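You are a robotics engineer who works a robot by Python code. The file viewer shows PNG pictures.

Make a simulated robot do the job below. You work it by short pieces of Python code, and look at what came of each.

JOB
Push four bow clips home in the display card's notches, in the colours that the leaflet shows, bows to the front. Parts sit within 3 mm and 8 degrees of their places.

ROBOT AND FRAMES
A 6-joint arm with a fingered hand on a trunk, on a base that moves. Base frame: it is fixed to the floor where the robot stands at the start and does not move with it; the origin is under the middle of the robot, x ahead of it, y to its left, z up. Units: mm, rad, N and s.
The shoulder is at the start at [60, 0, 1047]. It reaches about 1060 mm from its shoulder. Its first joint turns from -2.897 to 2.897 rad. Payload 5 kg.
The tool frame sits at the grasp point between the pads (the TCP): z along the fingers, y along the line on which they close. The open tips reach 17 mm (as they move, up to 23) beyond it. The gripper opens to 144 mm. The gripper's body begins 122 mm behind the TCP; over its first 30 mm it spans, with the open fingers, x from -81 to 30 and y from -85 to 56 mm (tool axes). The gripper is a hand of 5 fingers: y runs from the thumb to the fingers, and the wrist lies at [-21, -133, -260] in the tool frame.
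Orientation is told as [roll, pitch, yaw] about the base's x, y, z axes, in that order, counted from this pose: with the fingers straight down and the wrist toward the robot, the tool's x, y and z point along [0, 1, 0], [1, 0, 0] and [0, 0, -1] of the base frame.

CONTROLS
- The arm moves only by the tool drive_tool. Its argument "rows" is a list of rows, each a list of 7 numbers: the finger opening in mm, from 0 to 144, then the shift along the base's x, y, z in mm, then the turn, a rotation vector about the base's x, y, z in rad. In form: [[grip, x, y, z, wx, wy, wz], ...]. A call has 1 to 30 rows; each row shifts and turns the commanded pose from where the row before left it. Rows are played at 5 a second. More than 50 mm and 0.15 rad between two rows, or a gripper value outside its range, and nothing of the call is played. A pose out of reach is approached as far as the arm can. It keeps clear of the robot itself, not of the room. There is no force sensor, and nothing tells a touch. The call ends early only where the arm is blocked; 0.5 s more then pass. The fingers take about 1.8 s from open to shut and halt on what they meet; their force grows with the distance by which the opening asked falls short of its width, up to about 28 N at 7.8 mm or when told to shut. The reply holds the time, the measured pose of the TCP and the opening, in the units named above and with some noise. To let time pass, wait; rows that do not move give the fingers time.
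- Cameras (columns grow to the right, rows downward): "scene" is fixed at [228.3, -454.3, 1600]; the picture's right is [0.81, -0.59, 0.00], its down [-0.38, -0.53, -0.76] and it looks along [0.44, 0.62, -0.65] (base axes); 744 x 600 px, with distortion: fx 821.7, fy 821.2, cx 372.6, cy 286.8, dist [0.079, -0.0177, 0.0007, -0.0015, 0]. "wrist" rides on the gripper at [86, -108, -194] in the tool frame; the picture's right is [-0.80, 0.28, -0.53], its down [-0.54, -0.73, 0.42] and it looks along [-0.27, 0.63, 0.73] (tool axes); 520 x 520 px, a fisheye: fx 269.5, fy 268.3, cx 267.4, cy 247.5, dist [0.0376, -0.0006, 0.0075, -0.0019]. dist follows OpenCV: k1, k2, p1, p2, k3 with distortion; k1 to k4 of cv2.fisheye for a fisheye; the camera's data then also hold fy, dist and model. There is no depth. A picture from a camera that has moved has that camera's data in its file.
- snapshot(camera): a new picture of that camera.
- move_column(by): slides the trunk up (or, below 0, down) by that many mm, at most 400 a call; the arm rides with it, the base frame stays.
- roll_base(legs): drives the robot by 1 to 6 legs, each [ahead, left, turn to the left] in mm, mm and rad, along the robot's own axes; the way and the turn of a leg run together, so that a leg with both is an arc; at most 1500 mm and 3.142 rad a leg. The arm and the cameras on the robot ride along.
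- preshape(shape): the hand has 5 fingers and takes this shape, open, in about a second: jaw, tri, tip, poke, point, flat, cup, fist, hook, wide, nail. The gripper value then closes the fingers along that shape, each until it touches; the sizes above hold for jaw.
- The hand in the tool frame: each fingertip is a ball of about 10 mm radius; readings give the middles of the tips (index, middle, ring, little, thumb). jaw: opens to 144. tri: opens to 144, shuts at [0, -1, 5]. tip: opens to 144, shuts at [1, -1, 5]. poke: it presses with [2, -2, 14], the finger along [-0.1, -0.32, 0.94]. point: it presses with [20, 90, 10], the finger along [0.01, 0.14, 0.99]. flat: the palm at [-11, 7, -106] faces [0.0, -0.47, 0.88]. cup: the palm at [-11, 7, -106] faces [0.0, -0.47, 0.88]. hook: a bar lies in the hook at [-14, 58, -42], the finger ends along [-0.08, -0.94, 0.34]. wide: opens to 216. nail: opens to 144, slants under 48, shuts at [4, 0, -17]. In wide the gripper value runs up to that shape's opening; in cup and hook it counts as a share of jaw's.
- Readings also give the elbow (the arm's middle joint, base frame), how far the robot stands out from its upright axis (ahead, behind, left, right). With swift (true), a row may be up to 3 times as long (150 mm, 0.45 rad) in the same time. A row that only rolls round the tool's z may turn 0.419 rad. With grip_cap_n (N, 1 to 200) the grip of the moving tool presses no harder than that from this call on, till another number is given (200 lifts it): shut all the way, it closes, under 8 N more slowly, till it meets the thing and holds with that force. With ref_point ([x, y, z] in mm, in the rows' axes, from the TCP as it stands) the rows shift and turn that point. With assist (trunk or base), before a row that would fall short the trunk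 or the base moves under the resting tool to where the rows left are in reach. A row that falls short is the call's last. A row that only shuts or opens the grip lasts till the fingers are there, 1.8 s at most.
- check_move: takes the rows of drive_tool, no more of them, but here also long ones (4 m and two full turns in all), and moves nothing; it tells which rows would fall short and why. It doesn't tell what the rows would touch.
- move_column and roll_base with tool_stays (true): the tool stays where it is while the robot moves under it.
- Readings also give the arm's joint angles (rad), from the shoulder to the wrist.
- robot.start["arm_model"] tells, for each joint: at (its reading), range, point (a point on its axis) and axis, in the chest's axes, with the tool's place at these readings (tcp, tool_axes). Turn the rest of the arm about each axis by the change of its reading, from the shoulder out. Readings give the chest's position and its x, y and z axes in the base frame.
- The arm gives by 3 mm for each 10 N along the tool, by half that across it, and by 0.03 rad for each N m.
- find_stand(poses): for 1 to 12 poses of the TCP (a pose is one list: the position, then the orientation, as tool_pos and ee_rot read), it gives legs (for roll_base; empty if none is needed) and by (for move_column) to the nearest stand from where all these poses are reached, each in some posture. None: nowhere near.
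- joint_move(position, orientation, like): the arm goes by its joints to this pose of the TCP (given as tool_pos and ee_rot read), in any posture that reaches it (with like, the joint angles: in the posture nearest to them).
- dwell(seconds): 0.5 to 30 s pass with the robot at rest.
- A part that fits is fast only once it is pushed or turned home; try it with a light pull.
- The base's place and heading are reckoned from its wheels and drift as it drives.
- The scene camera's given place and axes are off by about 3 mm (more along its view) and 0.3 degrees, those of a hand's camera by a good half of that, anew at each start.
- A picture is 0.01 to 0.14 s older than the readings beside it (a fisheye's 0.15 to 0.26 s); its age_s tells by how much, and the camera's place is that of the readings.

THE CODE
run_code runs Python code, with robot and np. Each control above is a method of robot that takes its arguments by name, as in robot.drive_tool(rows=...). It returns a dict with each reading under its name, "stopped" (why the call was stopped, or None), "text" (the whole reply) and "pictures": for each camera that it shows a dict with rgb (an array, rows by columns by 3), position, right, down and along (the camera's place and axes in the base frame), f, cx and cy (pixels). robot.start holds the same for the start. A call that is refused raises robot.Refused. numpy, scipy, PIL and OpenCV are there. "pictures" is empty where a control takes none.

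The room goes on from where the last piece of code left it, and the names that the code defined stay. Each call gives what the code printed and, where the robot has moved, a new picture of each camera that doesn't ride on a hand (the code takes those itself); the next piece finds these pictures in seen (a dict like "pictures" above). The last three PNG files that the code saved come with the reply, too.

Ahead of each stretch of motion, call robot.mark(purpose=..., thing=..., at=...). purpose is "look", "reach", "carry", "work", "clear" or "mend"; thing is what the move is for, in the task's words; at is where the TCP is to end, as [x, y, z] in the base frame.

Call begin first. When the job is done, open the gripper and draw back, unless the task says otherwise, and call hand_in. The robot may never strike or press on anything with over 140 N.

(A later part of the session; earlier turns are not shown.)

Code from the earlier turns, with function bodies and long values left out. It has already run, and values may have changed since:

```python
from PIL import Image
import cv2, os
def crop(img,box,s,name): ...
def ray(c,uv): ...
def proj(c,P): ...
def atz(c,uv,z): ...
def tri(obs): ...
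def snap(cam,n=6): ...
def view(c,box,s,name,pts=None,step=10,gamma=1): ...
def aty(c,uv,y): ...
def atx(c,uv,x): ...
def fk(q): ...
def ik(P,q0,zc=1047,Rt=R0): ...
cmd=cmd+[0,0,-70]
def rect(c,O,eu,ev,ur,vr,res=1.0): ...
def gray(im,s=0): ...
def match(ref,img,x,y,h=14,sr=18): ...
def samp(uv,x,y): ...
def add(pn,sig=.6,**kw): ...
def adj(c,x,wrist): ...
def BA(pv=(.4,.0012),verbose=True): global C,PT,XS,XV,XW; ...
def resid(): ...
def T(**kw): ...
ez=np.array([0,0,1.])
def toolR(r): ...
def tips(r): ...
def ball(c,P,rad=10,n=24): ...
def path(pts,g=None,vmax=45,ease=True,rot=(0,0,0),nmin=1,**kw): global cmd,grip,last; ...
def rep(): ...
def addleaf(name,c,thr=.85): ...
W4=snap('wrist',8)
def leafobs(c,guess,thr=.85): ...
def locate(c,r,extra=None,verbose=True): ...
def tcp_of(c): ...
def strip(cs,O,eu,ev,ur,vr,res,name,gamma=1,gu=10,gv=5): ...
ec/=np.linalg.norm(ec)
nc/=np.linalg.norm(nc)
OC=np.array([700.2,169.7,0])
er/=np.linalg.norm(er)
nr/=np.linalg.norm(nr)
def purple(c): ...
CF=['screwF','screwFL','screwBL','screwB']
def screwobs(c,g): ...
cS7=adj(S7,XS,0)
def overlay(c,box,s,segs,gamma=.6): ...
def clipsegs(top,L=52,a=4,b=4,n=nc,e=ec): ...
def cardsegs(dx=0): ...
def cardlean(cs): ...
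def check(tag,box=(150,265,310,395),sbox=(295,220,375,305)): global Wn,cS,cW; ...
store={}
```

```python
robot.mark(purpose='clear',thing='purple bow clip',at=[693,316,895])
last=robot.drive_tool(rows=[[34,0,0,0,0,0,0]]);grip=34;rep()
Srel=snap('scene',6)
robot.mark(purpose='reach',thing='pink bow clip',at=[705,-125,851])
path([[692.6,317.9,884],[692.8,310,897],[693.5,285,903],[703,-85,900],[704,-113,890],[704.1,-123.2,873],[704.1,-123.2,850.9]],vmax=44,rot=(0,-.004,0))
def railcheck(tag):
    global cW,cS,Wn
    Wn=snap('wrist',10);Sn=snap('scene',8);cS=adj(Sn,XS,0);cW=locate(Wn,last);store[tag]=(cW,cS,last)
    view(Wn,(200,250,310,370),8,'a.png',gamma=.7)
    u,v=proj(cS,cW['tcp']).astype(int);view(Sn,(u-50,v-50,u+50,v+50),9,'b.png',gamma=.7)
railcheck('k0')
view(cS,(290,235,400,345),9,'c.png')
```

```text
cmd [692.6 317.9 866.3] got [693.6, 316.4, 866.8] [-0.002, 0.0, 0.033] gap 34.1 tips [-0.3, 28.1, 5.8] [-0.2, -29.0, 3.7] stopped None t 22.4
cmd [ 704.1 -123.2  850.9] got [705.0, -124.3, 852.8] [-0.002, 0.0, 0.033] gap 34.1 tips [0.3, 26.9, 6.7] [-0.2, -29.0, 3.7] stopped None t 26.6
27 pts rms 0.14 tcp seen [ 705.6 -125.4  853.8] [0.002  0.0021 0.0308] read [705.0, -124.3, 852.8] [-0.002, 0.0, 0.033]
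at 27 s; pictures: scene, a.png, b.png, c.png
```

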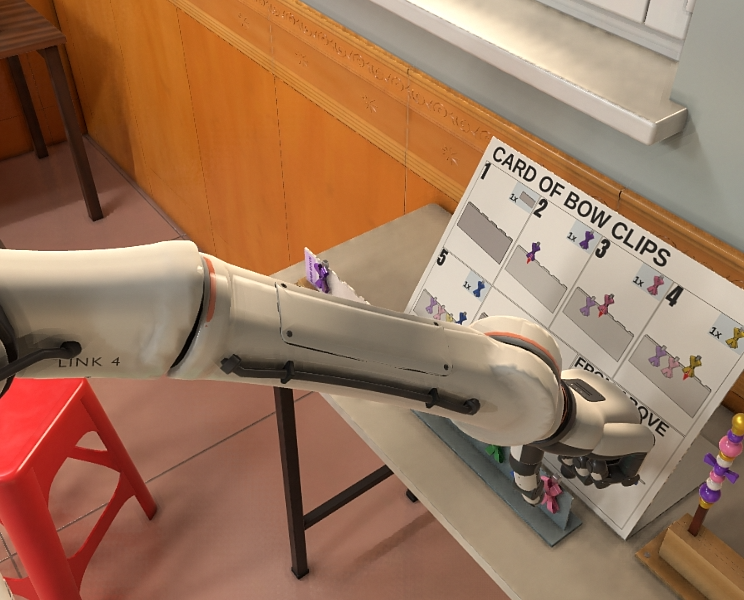

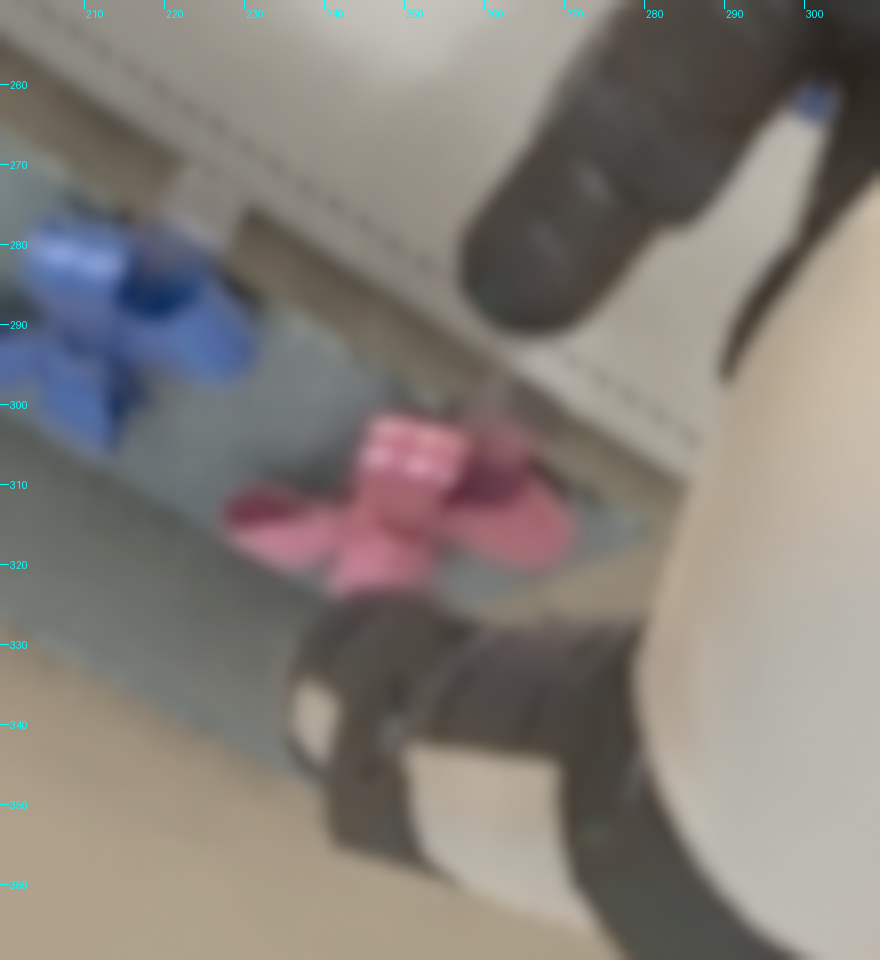

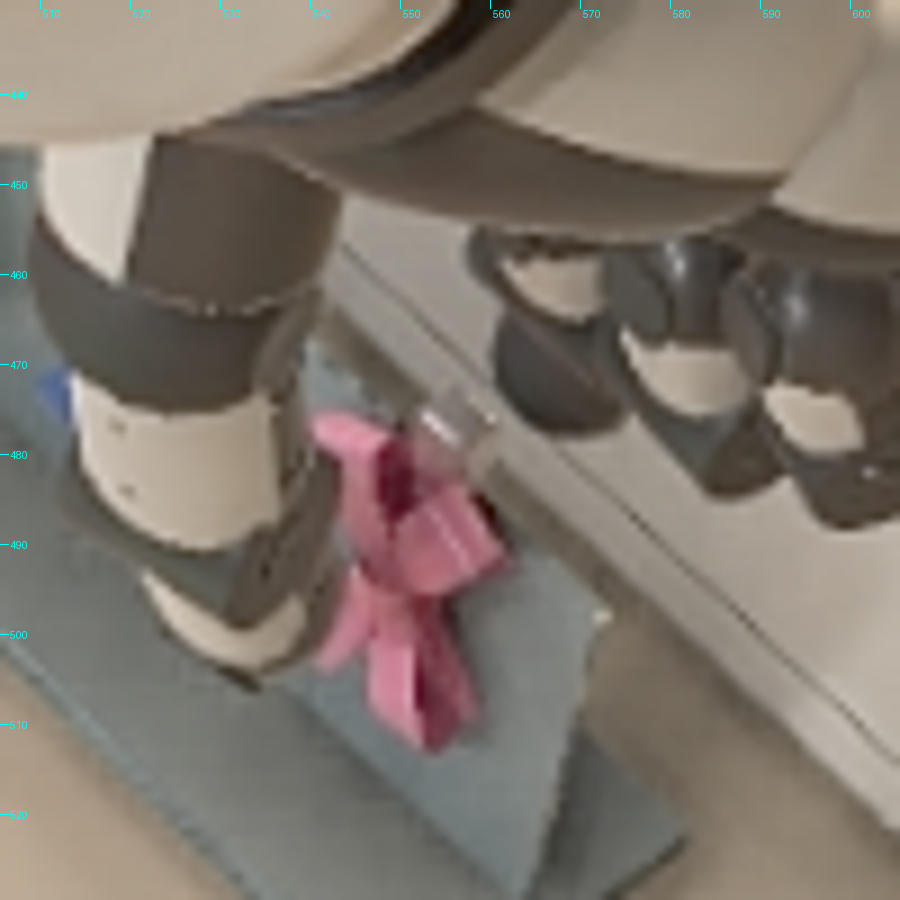

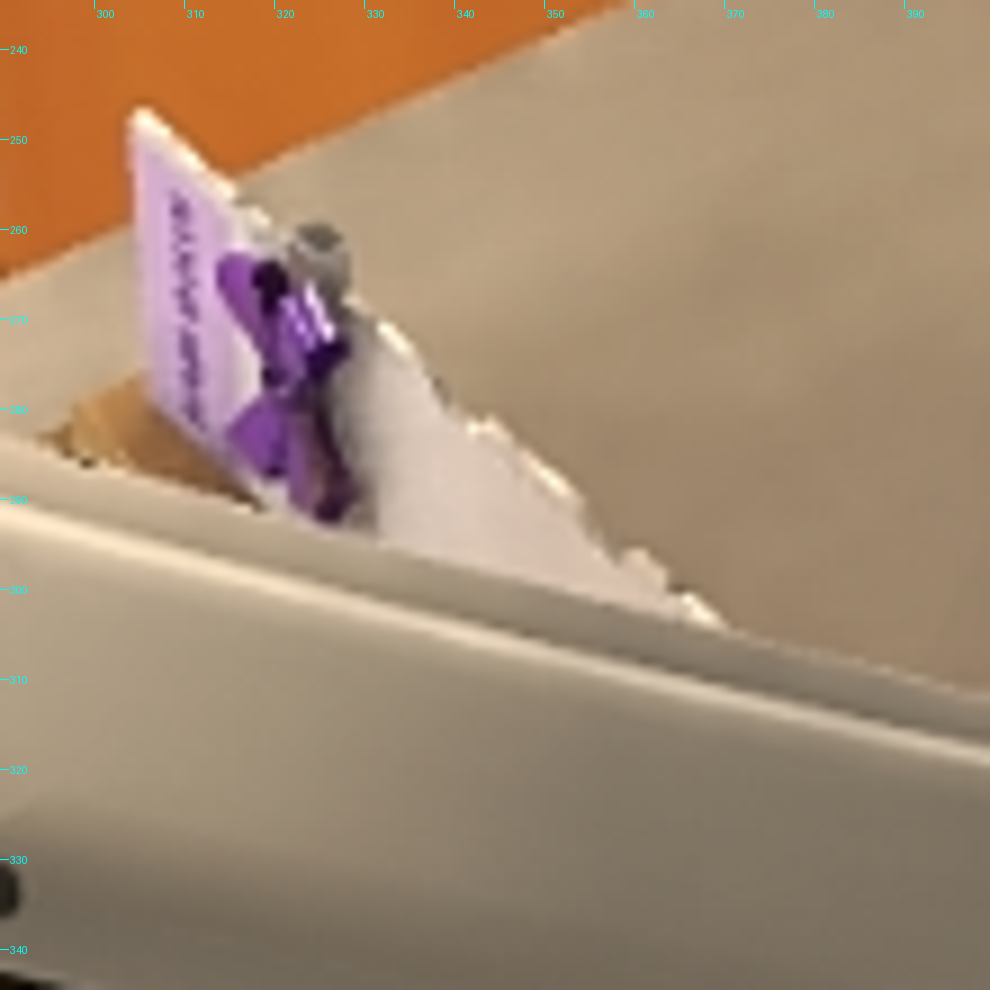

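```python
last=robot.drive_tool(rows=[[24,-.3,0.2,-1.8,0,0,0],[0,0,0,0,0,0,0]],grip_cap_n=18);grip=0;cmd=cmd+[-.3,.2,-1.8];rep()
railcheck('k1')
def blob(c,col):
    im=c['rgb'].astype(float);s=im.sum(2)+30;R,G,B=im[...,0],im[...,1],im[...,2]
    m={'purple':(np.minimum(R,B)-G)/s*10-.2,'pink':((R-G)+(B-G)*1.0)/s*8-.6,'yellow':((R+G)/2-B)/s*8-1.1,'blue':(B-(R+G)/2)/s*8-.5}[col];m=np.clip(m,0,1)
    out=[]
    for (u0,v0,u1,v1) in ((222,305,240,323),(243,296,258,309)):
        w=m[v0:v1,u0:u1];V,U=np.mgrid[v0:v1,u0:u1];out+=[(w*U).sum()/w.sum(),(w*V).sum()/w.sum()]
    return np.round(out,2)
print(blob(W4,'purple'),blob(store['k0'][0],'pink'),blob(Wn,'pink'))
```

```text
cmd [ 703.8 -123.   849.1] got [704.4, -124.5, 850.0] [0.0, -0.002, 0.029] gap 10.1 tips [2.1, 15.1, 5.7] [0.4, -15.0, 3.7] stopped None t 28.6
27 pts rms 0.15 tcp seen [ 705.6 -124.3  851.5] [ 0.0018 -0.0009  0.0306] read [704.4, -124.5, 850.0] [0.0, -0.002, 0.029]
[234.82 314.67 252.85 304.29] [234.17 315.18 251.09 305.52] [234.87 315.42 252.46 305.3 ]
at 29 s; pictures: scene, a.png, b.png
```

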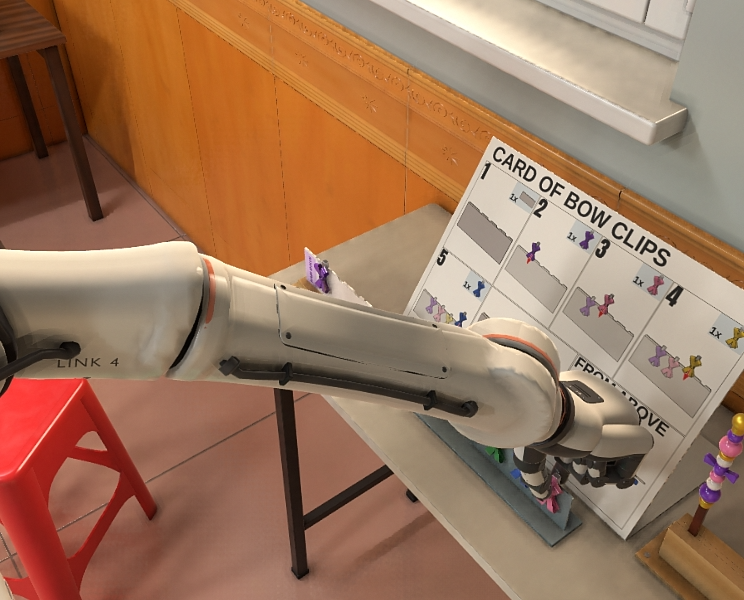

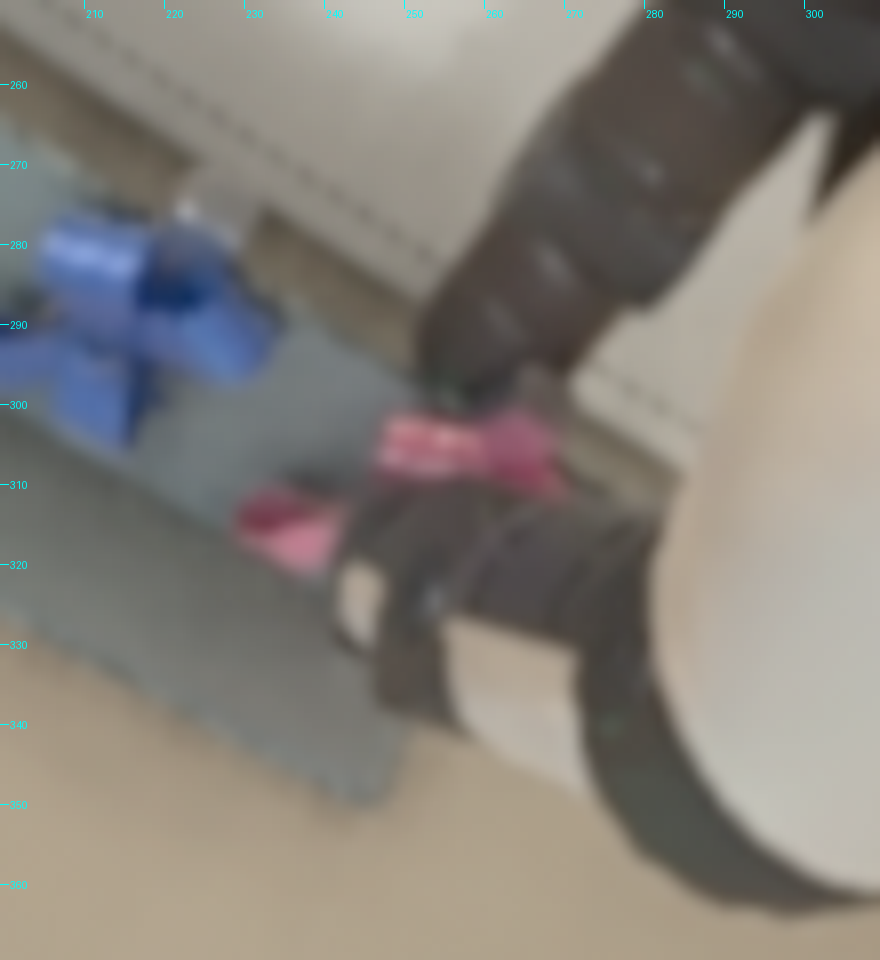

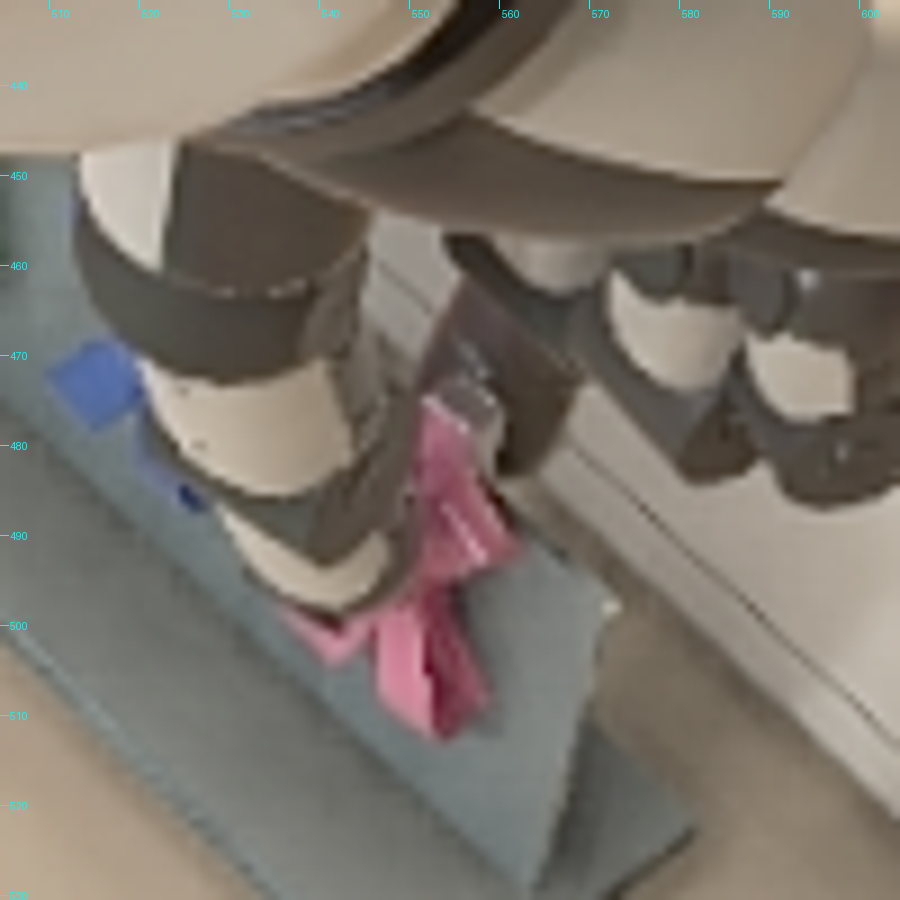

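```python
def flow(P,speeds,g=None,rot=(0,0,0),**kw):
    """rows along polyline P with a step length per row that ramps as given"""
    global cmd,grip,last
    P=np.vstack([cmd]+[np.array(q,float) for q in P]);L=np.r_[0,np.cumsum(np.linalg.norm(np.diff(P,axis=0),axis=1))]
    head,vmax,tail=speeds;mid=L[-1]-sum(head)-sum(tail);n=int(np.ceil(mid/vmax))
    s=np.r_[0,np.cumsum(list(head)+[mid/n]*n+list(tail))]
    Q=np.stack([np.interp(s,L,P[:,k]) for k in range(3)],1);g1=grip if g is None else g
    w=np.diff(s).copy();w[:len(head)]=0;w/=w.sum()
    rows=[[float(g1),*map(float,Q[i+1]-Q[i]),*map(float,np.array(rot)*w[i])] for i in range(len(s)-1)]
    last=robot.drive_tool(rows=rows,**kw);cmd=P[-1].copy();grip=g1;rep();return last
def carry(x,y,z=912):
    x0,y0,_=cmd
    return flow([[x0,y0,906],[x0,y0+7,921],[x0-.7,y0+28,930],[x+1,y-30,930],[x,y-7,923],[x,y,z]],([5,9,13,15,17,24,34],44,[32,20,11,5]),rot=(0,.003,0))
robot.mark(purpose='carry',thing='pink bow clip',at=[695.2,279.2,913])
carry(695.0,281.8)
def cardcheck(tag,col):
    global cW,cS,Wn
    Wn=snap('wrist',10);Sn=snap('scene',8);cS=adj(Sn,XS,0)
    so=screwobs(Wn,adj(Wn,XW,1))
    cW=locate(Wn,last,extra=[(PT[k],q) for k,q in so]);print([k for k,q in so],'lean',cardlean(cS),'blob',blob(Wn,col))
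    store[tag]=(cW,cS,last)
    view(Wn,(100,235,310,395),5,'a.png',pts=proj(cW,[PT[k] for k in ('screwF','screwFL','screwBL','cardBL','bandB','bandT','cardTLf','cardBR')]),gamma=.8)
    top=cW['tcp']+OFF;u,v=proj(cS,top).astype(int);box=(u-28,v-12,u+20,v+48)
    Image.fromarray(np.hstack([overlay(cS,box,11,[]),overlay(cS,box,11,clipsegs(top)+cardsegs())])).save('b.png')
    print('clip top',top.round(1))
OFF=np.array([1.6,.9,7.0])
cardcheck('k2','pink')
```

```text
cmd [695.  281.8 912. ] got [695.4, 281.1, 912.1] [-0.002, 0.0, 0.03] gap 9.8 tips [1.6, 13.6, 5.3] [0.1, -14.9, 4.0] stopped None t 33.3
4 pts rms 0.26 tcp seen [696.5 282.3 912.9] [ 0.0008 -0.0011  0.0325] read [695.4, 281.1, 912.1] [-0.002, 0.0, 0.03]
['screwF'] lean -1.57 blob [234.99 316.   252.03 305.72]
clip top [698.1 283.2 919.9]
at 33 s; pictures: scene, a.png, b.png
```

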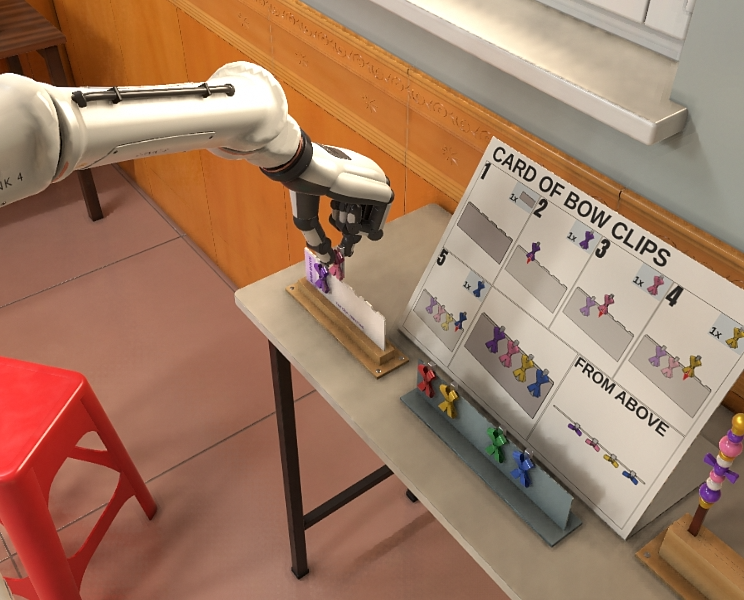

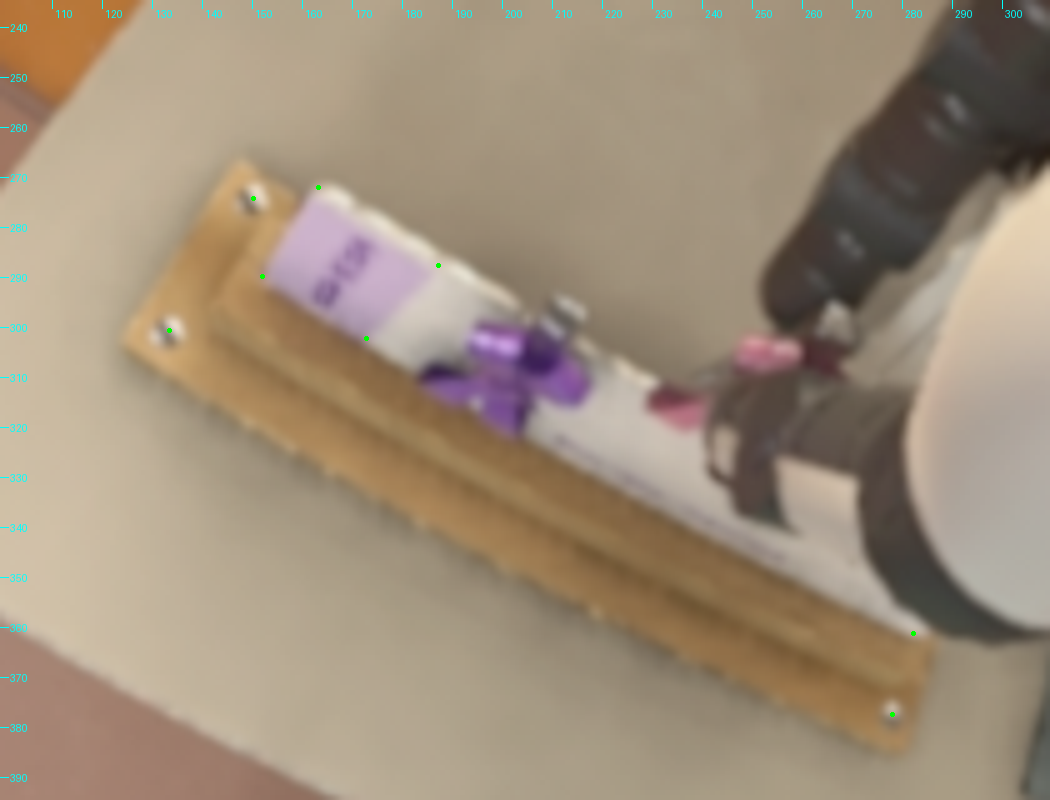

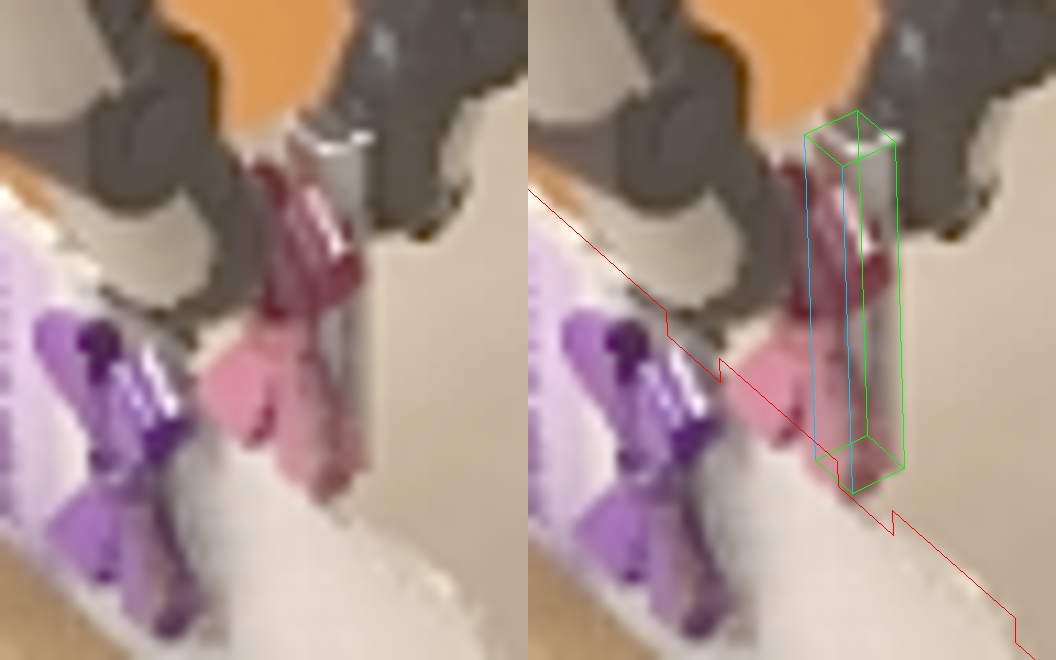

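```python
def screwobs(c,g):
    out=[]
    for k in CF:
        P=PT[k];im,uv=rect(dict(g,rgb=c['rgb']),P,ec,nc,(-9,9.01),(-9.01,9),.25)
        if uv.min()<8 or uv.max()>512: continue
        f=im.astype(float);s=(f[...,2]+4)/(f[...,0]+4)
        yy,xx=np.mgrid[:s.shape[0],:s.shape[1]];cx=cy=36.
        for it in range(8):
            rr=np.hypot(xx-cx,yy-cy)*.25;ring=(rr>4.8)&(rr<5.6)
            if not ring.any(): break
            bg=np.median(s[ring]);w=np.clip(s-bg-.08,0,None)*(rr<4.8)
            if w.sum()<1e-6: break
            cx=(w*xx).sum()/w.sum();cy=(w*yy).sum()/w.sum()
        if bg<.62 and s[rr<2].mean()>bg+.18 and np.percentile(s[ring],90)<.7 and np.hypot(cx-36,cy-36)<16: out.append((k,samp(uv,cx,cy)))
    return out
so=screwobs(Wn,cW);print(so)
cW=locate(Wn,last,extra=[(PT[k],q) for k,q in so])
strip([cW,cS],[*OC[:2],872],ec,nc,(-210,-80),(-20,12),.12,'a.png',gamma=.8)
strip([C['W7'],cW,cS7,cS],OC,ec,ez,(-210,-10),(845,880),.18,'b.png')
```

```text
[('screwF', array([278.03842163, 377.20080566])), ('screwFL', array([133.06080627, 300.84591675])), ('screwBL', array([150.42144775, 273.95553589]))]
6 pts rms 0.25 tcp seen [696.4 282.3 912.8] [ 0.     -0.0007  0.032 ] read [695.4, 281.1, 912.1] [-0.002, 0.0, 0.03]
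at 33 s; pictures: a.png, b.png
```

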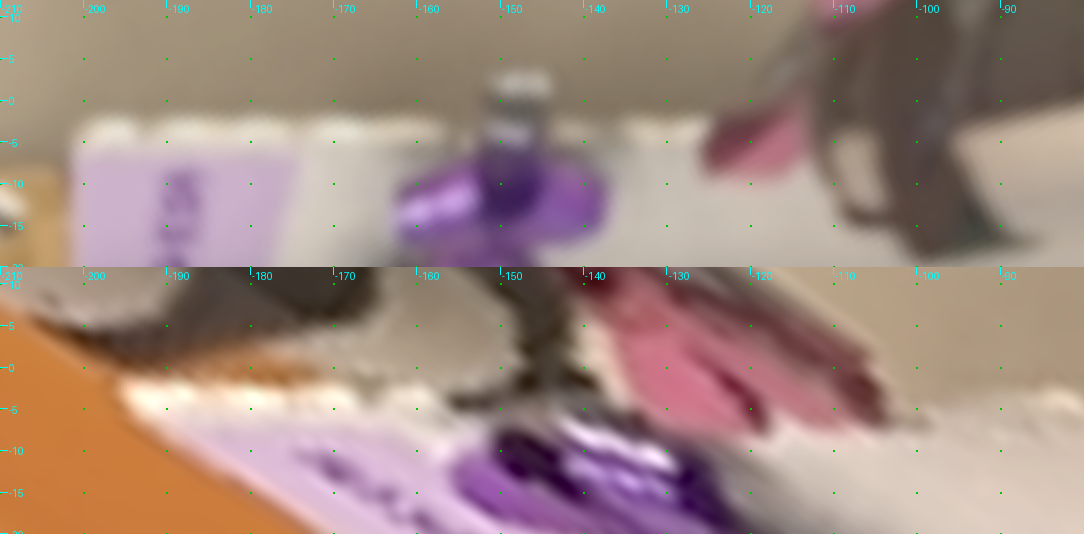

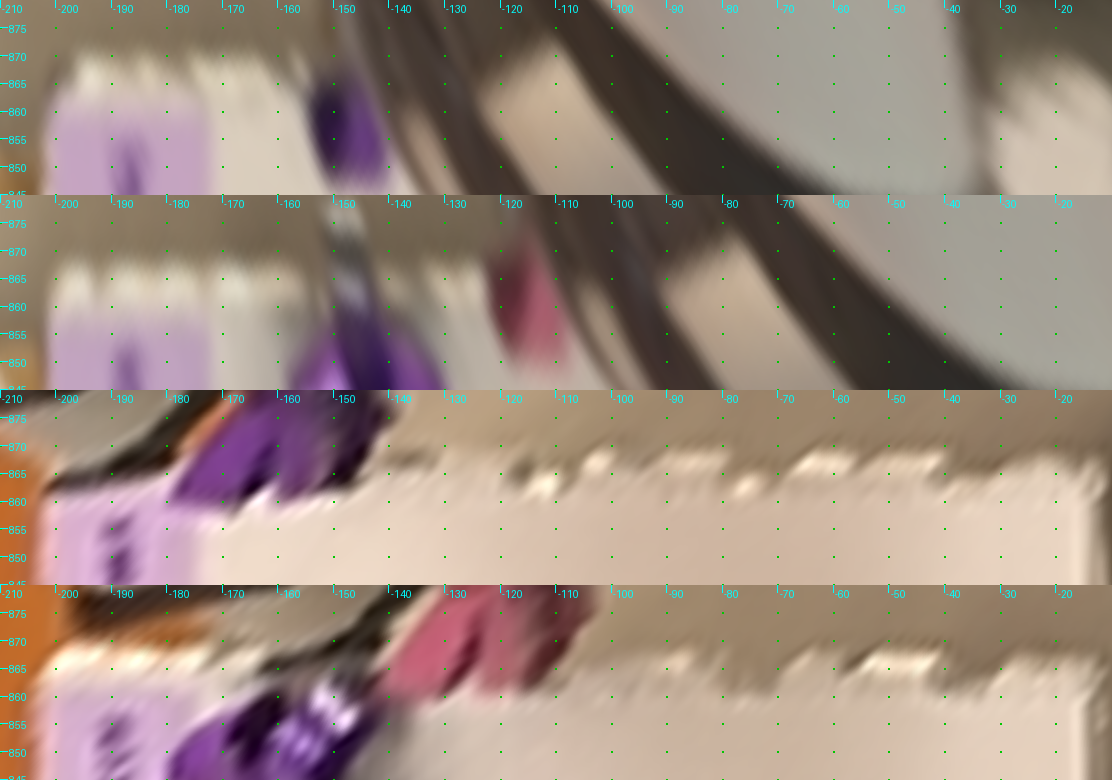

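```python
def steps(rows,**kw):
    global cmd,last
    last=robot.drive_tool(rows=[[float(grip),*map(float,r),0,0,0] for r in rows],**kw);cmd=cmd+np.sum(rows,0);rep()
robot.mark(purpose='work',thing='pink bow clip',at=[695,279.3,865])
steps([[-1.2,-2.7,-1],[0,0,-2],[0,0,-3],[0,0,-4],[0,0,-5]])
OFF=np.array([1.1,.6,7.0]);cardcheck('k3','pink')
```

```text
cmd [693.8 279.1 897. ] got [694.7, 277.9, 897.6] [-0.002, 0.002, 0.03] gap 9.8 tips [1.6, 13.6, 5.3] [0.1, -14.9, 4.0] stopped None t 34.8
7 pts rms 0.17 tcp seen [694.3 277.2 898.5] [-0.0005 -0.0003  0.0301] read [694.7, 277.9, 897.6] [-0.002, 0.002, 0.03]
['screwF', 'screwFL', 'screwBL'] lean -1.33 blob [234.81 315.45 251.87 305.5 ]
clip top [695.4 277.8 905.5]
at 35 s; pictures: scene, a.png, b.png
```

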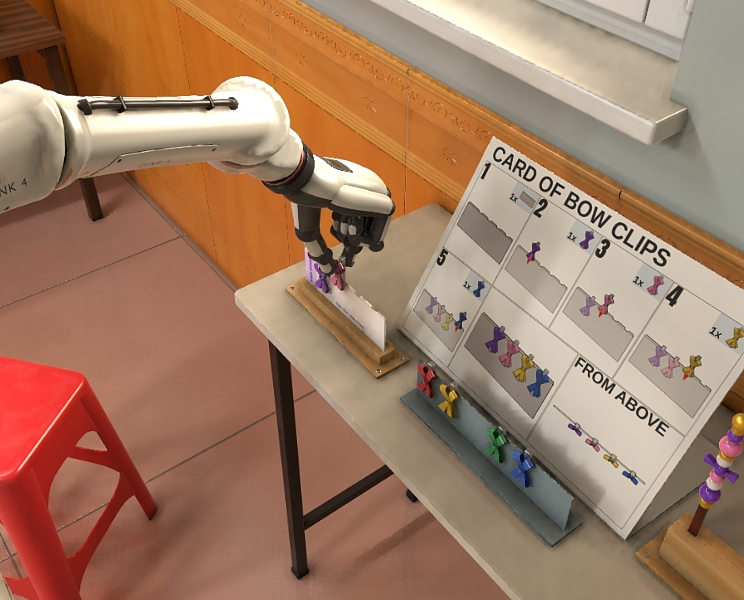

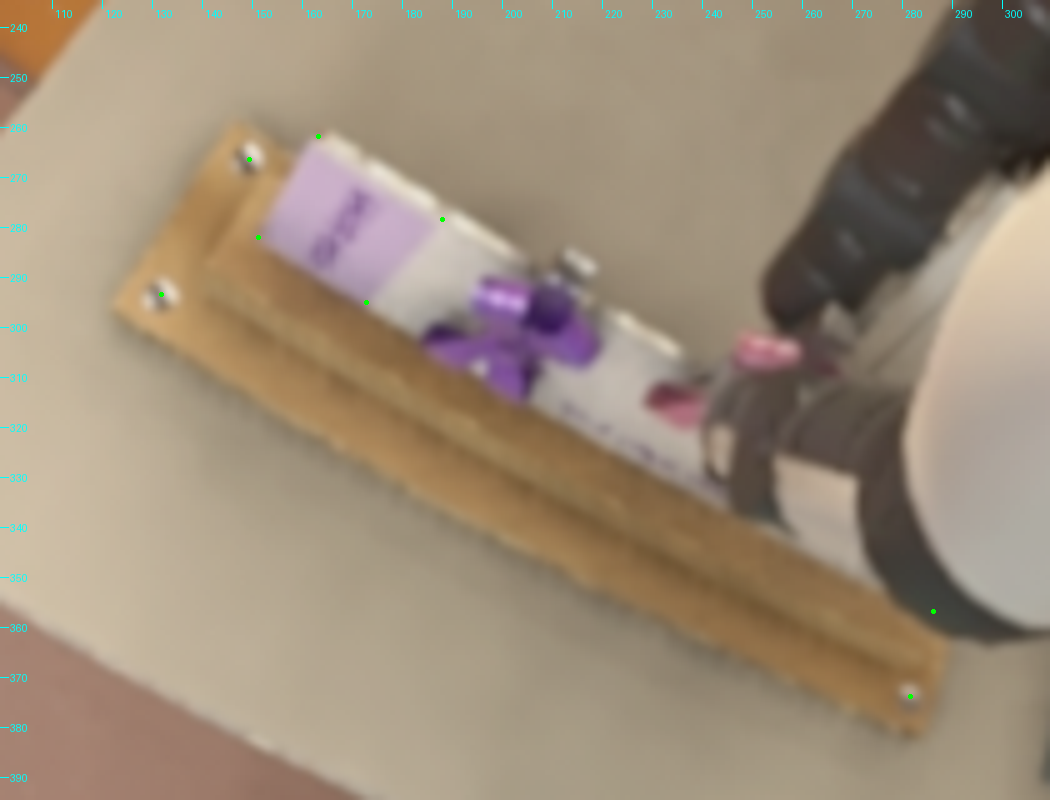

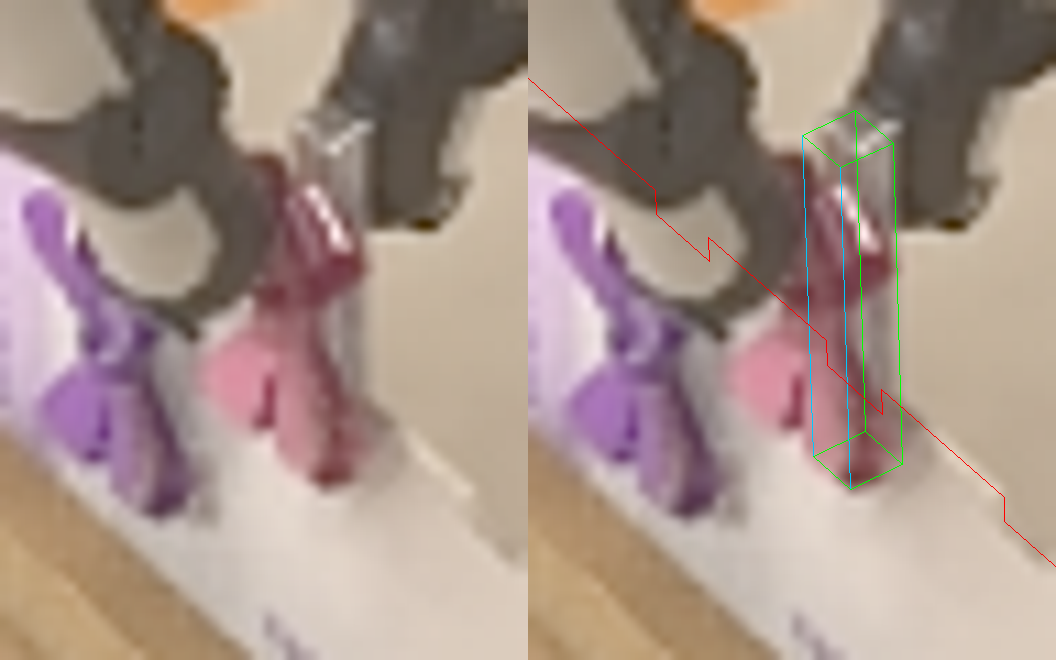

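```python
steps([[.4,1.6,-5],[0,0,-7],[0,0,-7],[0,0,-5],[0,0,-2]])
OFF=np.array([1.4,.9,7.0]);cardcheck('k4','pink')
```

```text
cmd [694.2 280.7 871. ] got [694.3, 278.9, 870.6] [-0.002, 0.002, 0.03] gap 10.1 tips [1.6, 15.8, 6.5] [0.1, -14.9, 4.0] stopped None t 36.3
11 pts rms 0.1 tcp seen [695.1 279.2 871.9] [ 0.0011 -0.0013  0.0314] read [694.3, 278.9, 870.6] [-0.002, 0.002, 0.03]
['screwF', 'screwFL', 'screwBL'] lean 0.31 blob [235.11 315.91 252.3  305.48]
clip top [696.5 280.1 878.9]
at 36 s; pictures: scene, a.png, b.png
```

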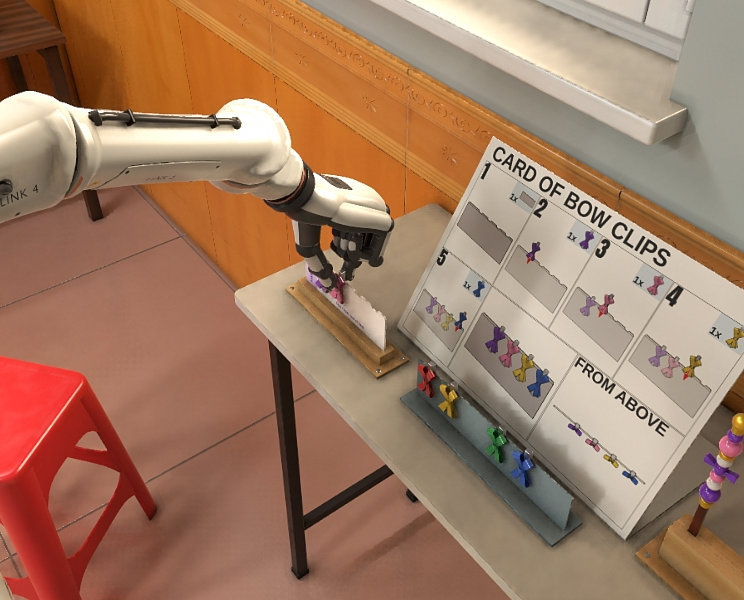

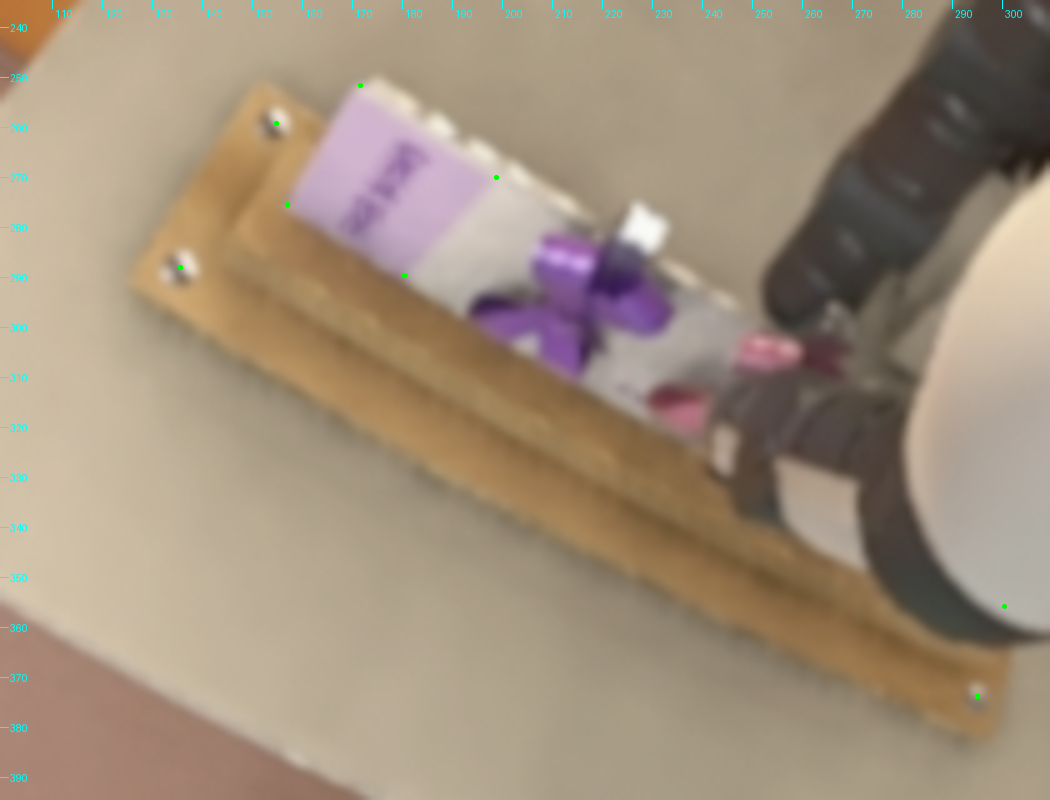

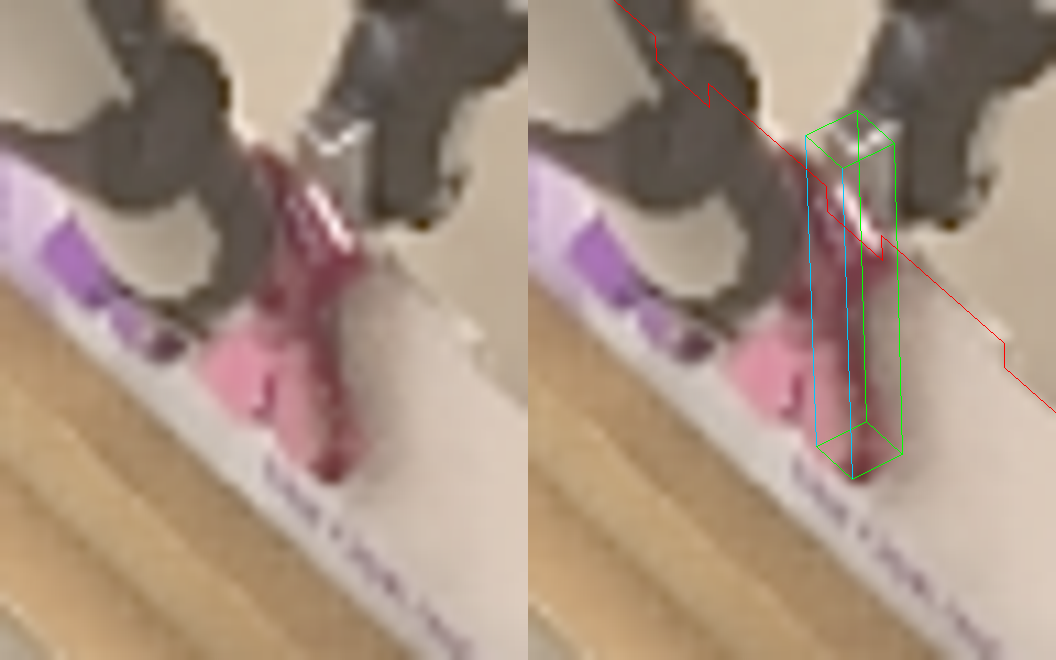

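```python
steps([[-.3,0,-4],[0,0,-4],[0,0,-2.5],[0,0,-2]])
cardcheck('k5','pink')
```

```text
cmd [693.9 280.7 858.5] got [694.3, 279.2, 864.6] [0.0, -0.007, 0.031] gap 10.8 tips [1.6, 15.8, 6.5] [0.7, -15.3, 3.0] stopped None t 37.2
10 pts rms 0.08 tcp seen [696.1 279.5 865.1] [-0.0002 -0.0054  0.0318] read [694.3, 279.2, 864.6] [0.0, -0.007, 0.031]
['screwF', 'screwFL', 'screwBL'] lean 0.95 blob [234.98 315.9  252.72 305.37]
clip top [697.5 280.4 872.1]
at 37 s; pictures: scene, a.png, b.png
```

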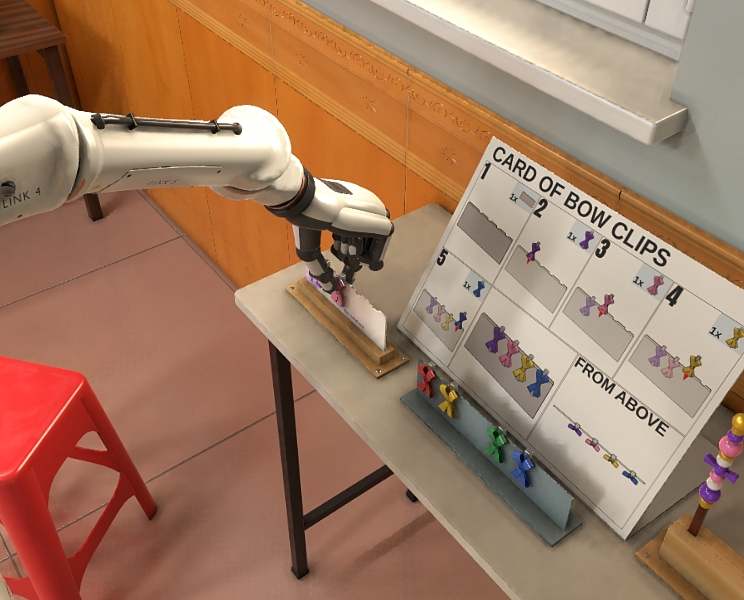

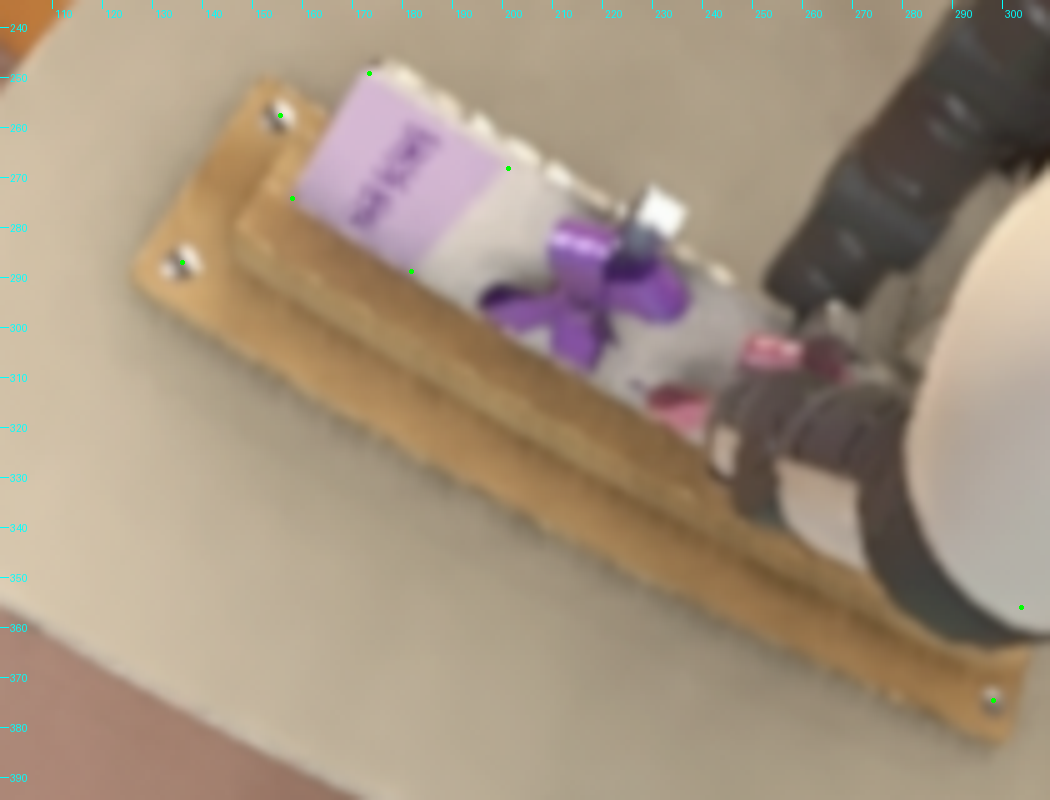

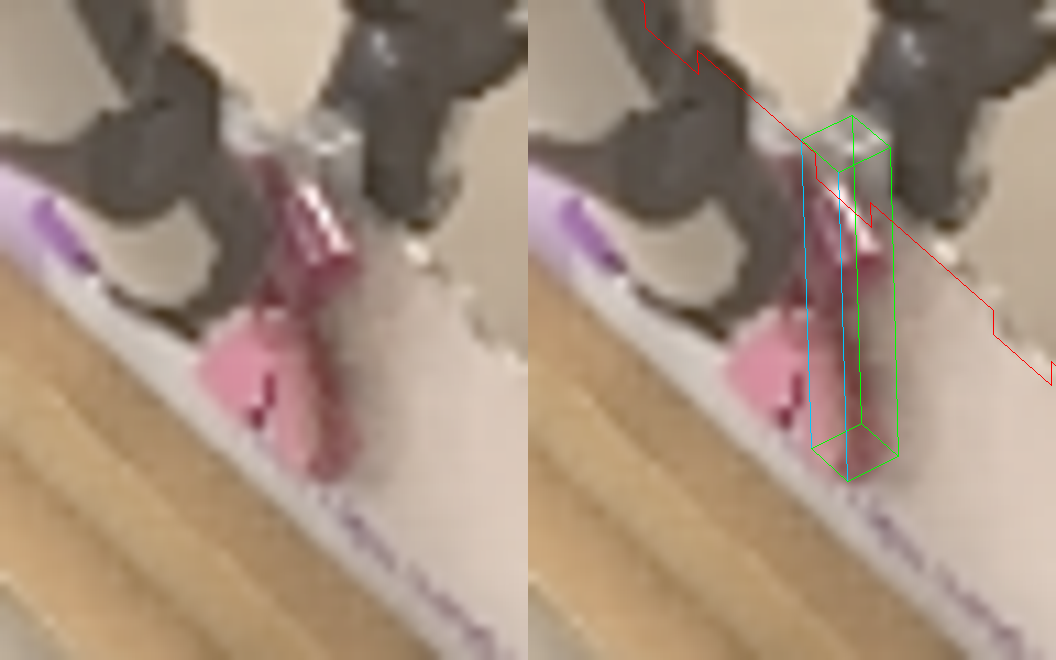

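```python
def release(col):
    global last,grip
    steps([[0,0,4],[0,0,866.2-cmd[2]-4]])
    ok=last['tool_pos'][2]<866.3
    Sn=snap('scene',6);store['pull'+col]=(None,adj(Sn,XS,0),last)
    if not ok: print('came up?');return False
    robot.mark(purpose='clear',thing=col+' bow clip',at=[float(cmd[0]),float(cmd[1]),895])
    last=robot.drive_tool(rows=[[34,0,0,0,0,0,0]]);grip=34;rep();return True
def reach(x,y,z):
    x0,y0,_=cmd
    return flow([[x0,y0,884],[x0+.2,y0-8,897],[x0+1,y0-30,902],[x-.7,y+35,899],[x,y+9,889],[x,y,873],[x,y,z]],([8,14,22,34],44,[32,22,14,8,4]),rot=(0,-.003,0))
if release('pink'):
    robot.mark(purpose='reach',thing='yellow bow clip',at=[701,43,851])
    reach(699.6,44.7,850.0)
    railcheck('y0');print(blob(Wn,'yellow'))
    view(cS,(290,235,400,345),9,'c.png')
```

```text
cmd [693.9 280.7 866.2] got [695.3, 278.4, 866.5] [-0.001, 0.0, 0.03] gap 10.7 tips [1.6, 15.8, 6.5] [0.7, -15.3, 3.0] stopped None t 38.0
came up?
at 38 s; pictures: scene
```

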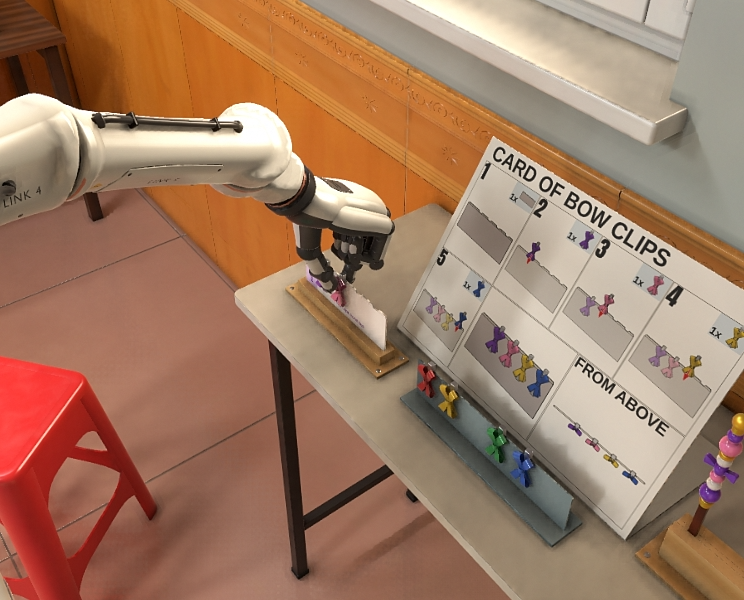

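```python
cardcheck('k6','pink')
def shift(c1,c2,box):
    a=[cv2.resize(cv2.cvtColor(c['rgb'][box[1]:box[3],box[0]:box[2]],cv2.COLOR_RGB2GRAY).astype(np.float32),None,fx=8,fy=8,interpolation=cv2.INTER_CUBIC) for c in (c1,c2)]
    m=cv2.matchTemplate(a[1],a[0][24:-24,24:-24],cv2.TM_CCOEFF_NORMED);_,mx,_,(i,j)=cv2.minMaxLoc(m);return (i-24)/8,(j-24)/8,round(mx,2)
print('pink',shift(store['k5'][1],cS,(327,288,348,311)),'k4->k5',shift(store['k4'][1],store['k5'][1],(327,286,348,309)))
print('purple',shift(store['p3'][1],store['p4'][1],(311,274,332,297)))
Image.fromarray(np.hstack([overlay(store[k][1],(318,262,358,315),12,[]) for k in ('k5','k6')])).save('c.png')
```

```text
10 pts rms 0.13 tcp seen [695.9 279.1 865.8] [ 0.0005 -0.0019  0.0313] read [695.3, 278.4, 866.5] [-0.001, 0.0, 0.03]
['screwF', 'screwFL', 'screwBL'] lean 1.61 blob [234.97 315.9  252.64 305.49]
clip top [697.3 280.  872.8]
pink (0.0, -0.5, 0.95) k4->k5 (0.875, 2.75, 0.86)
purple (0.125, 0.125, 0.99)
at 38 s; pictures: a.png, b.png, c.png
```

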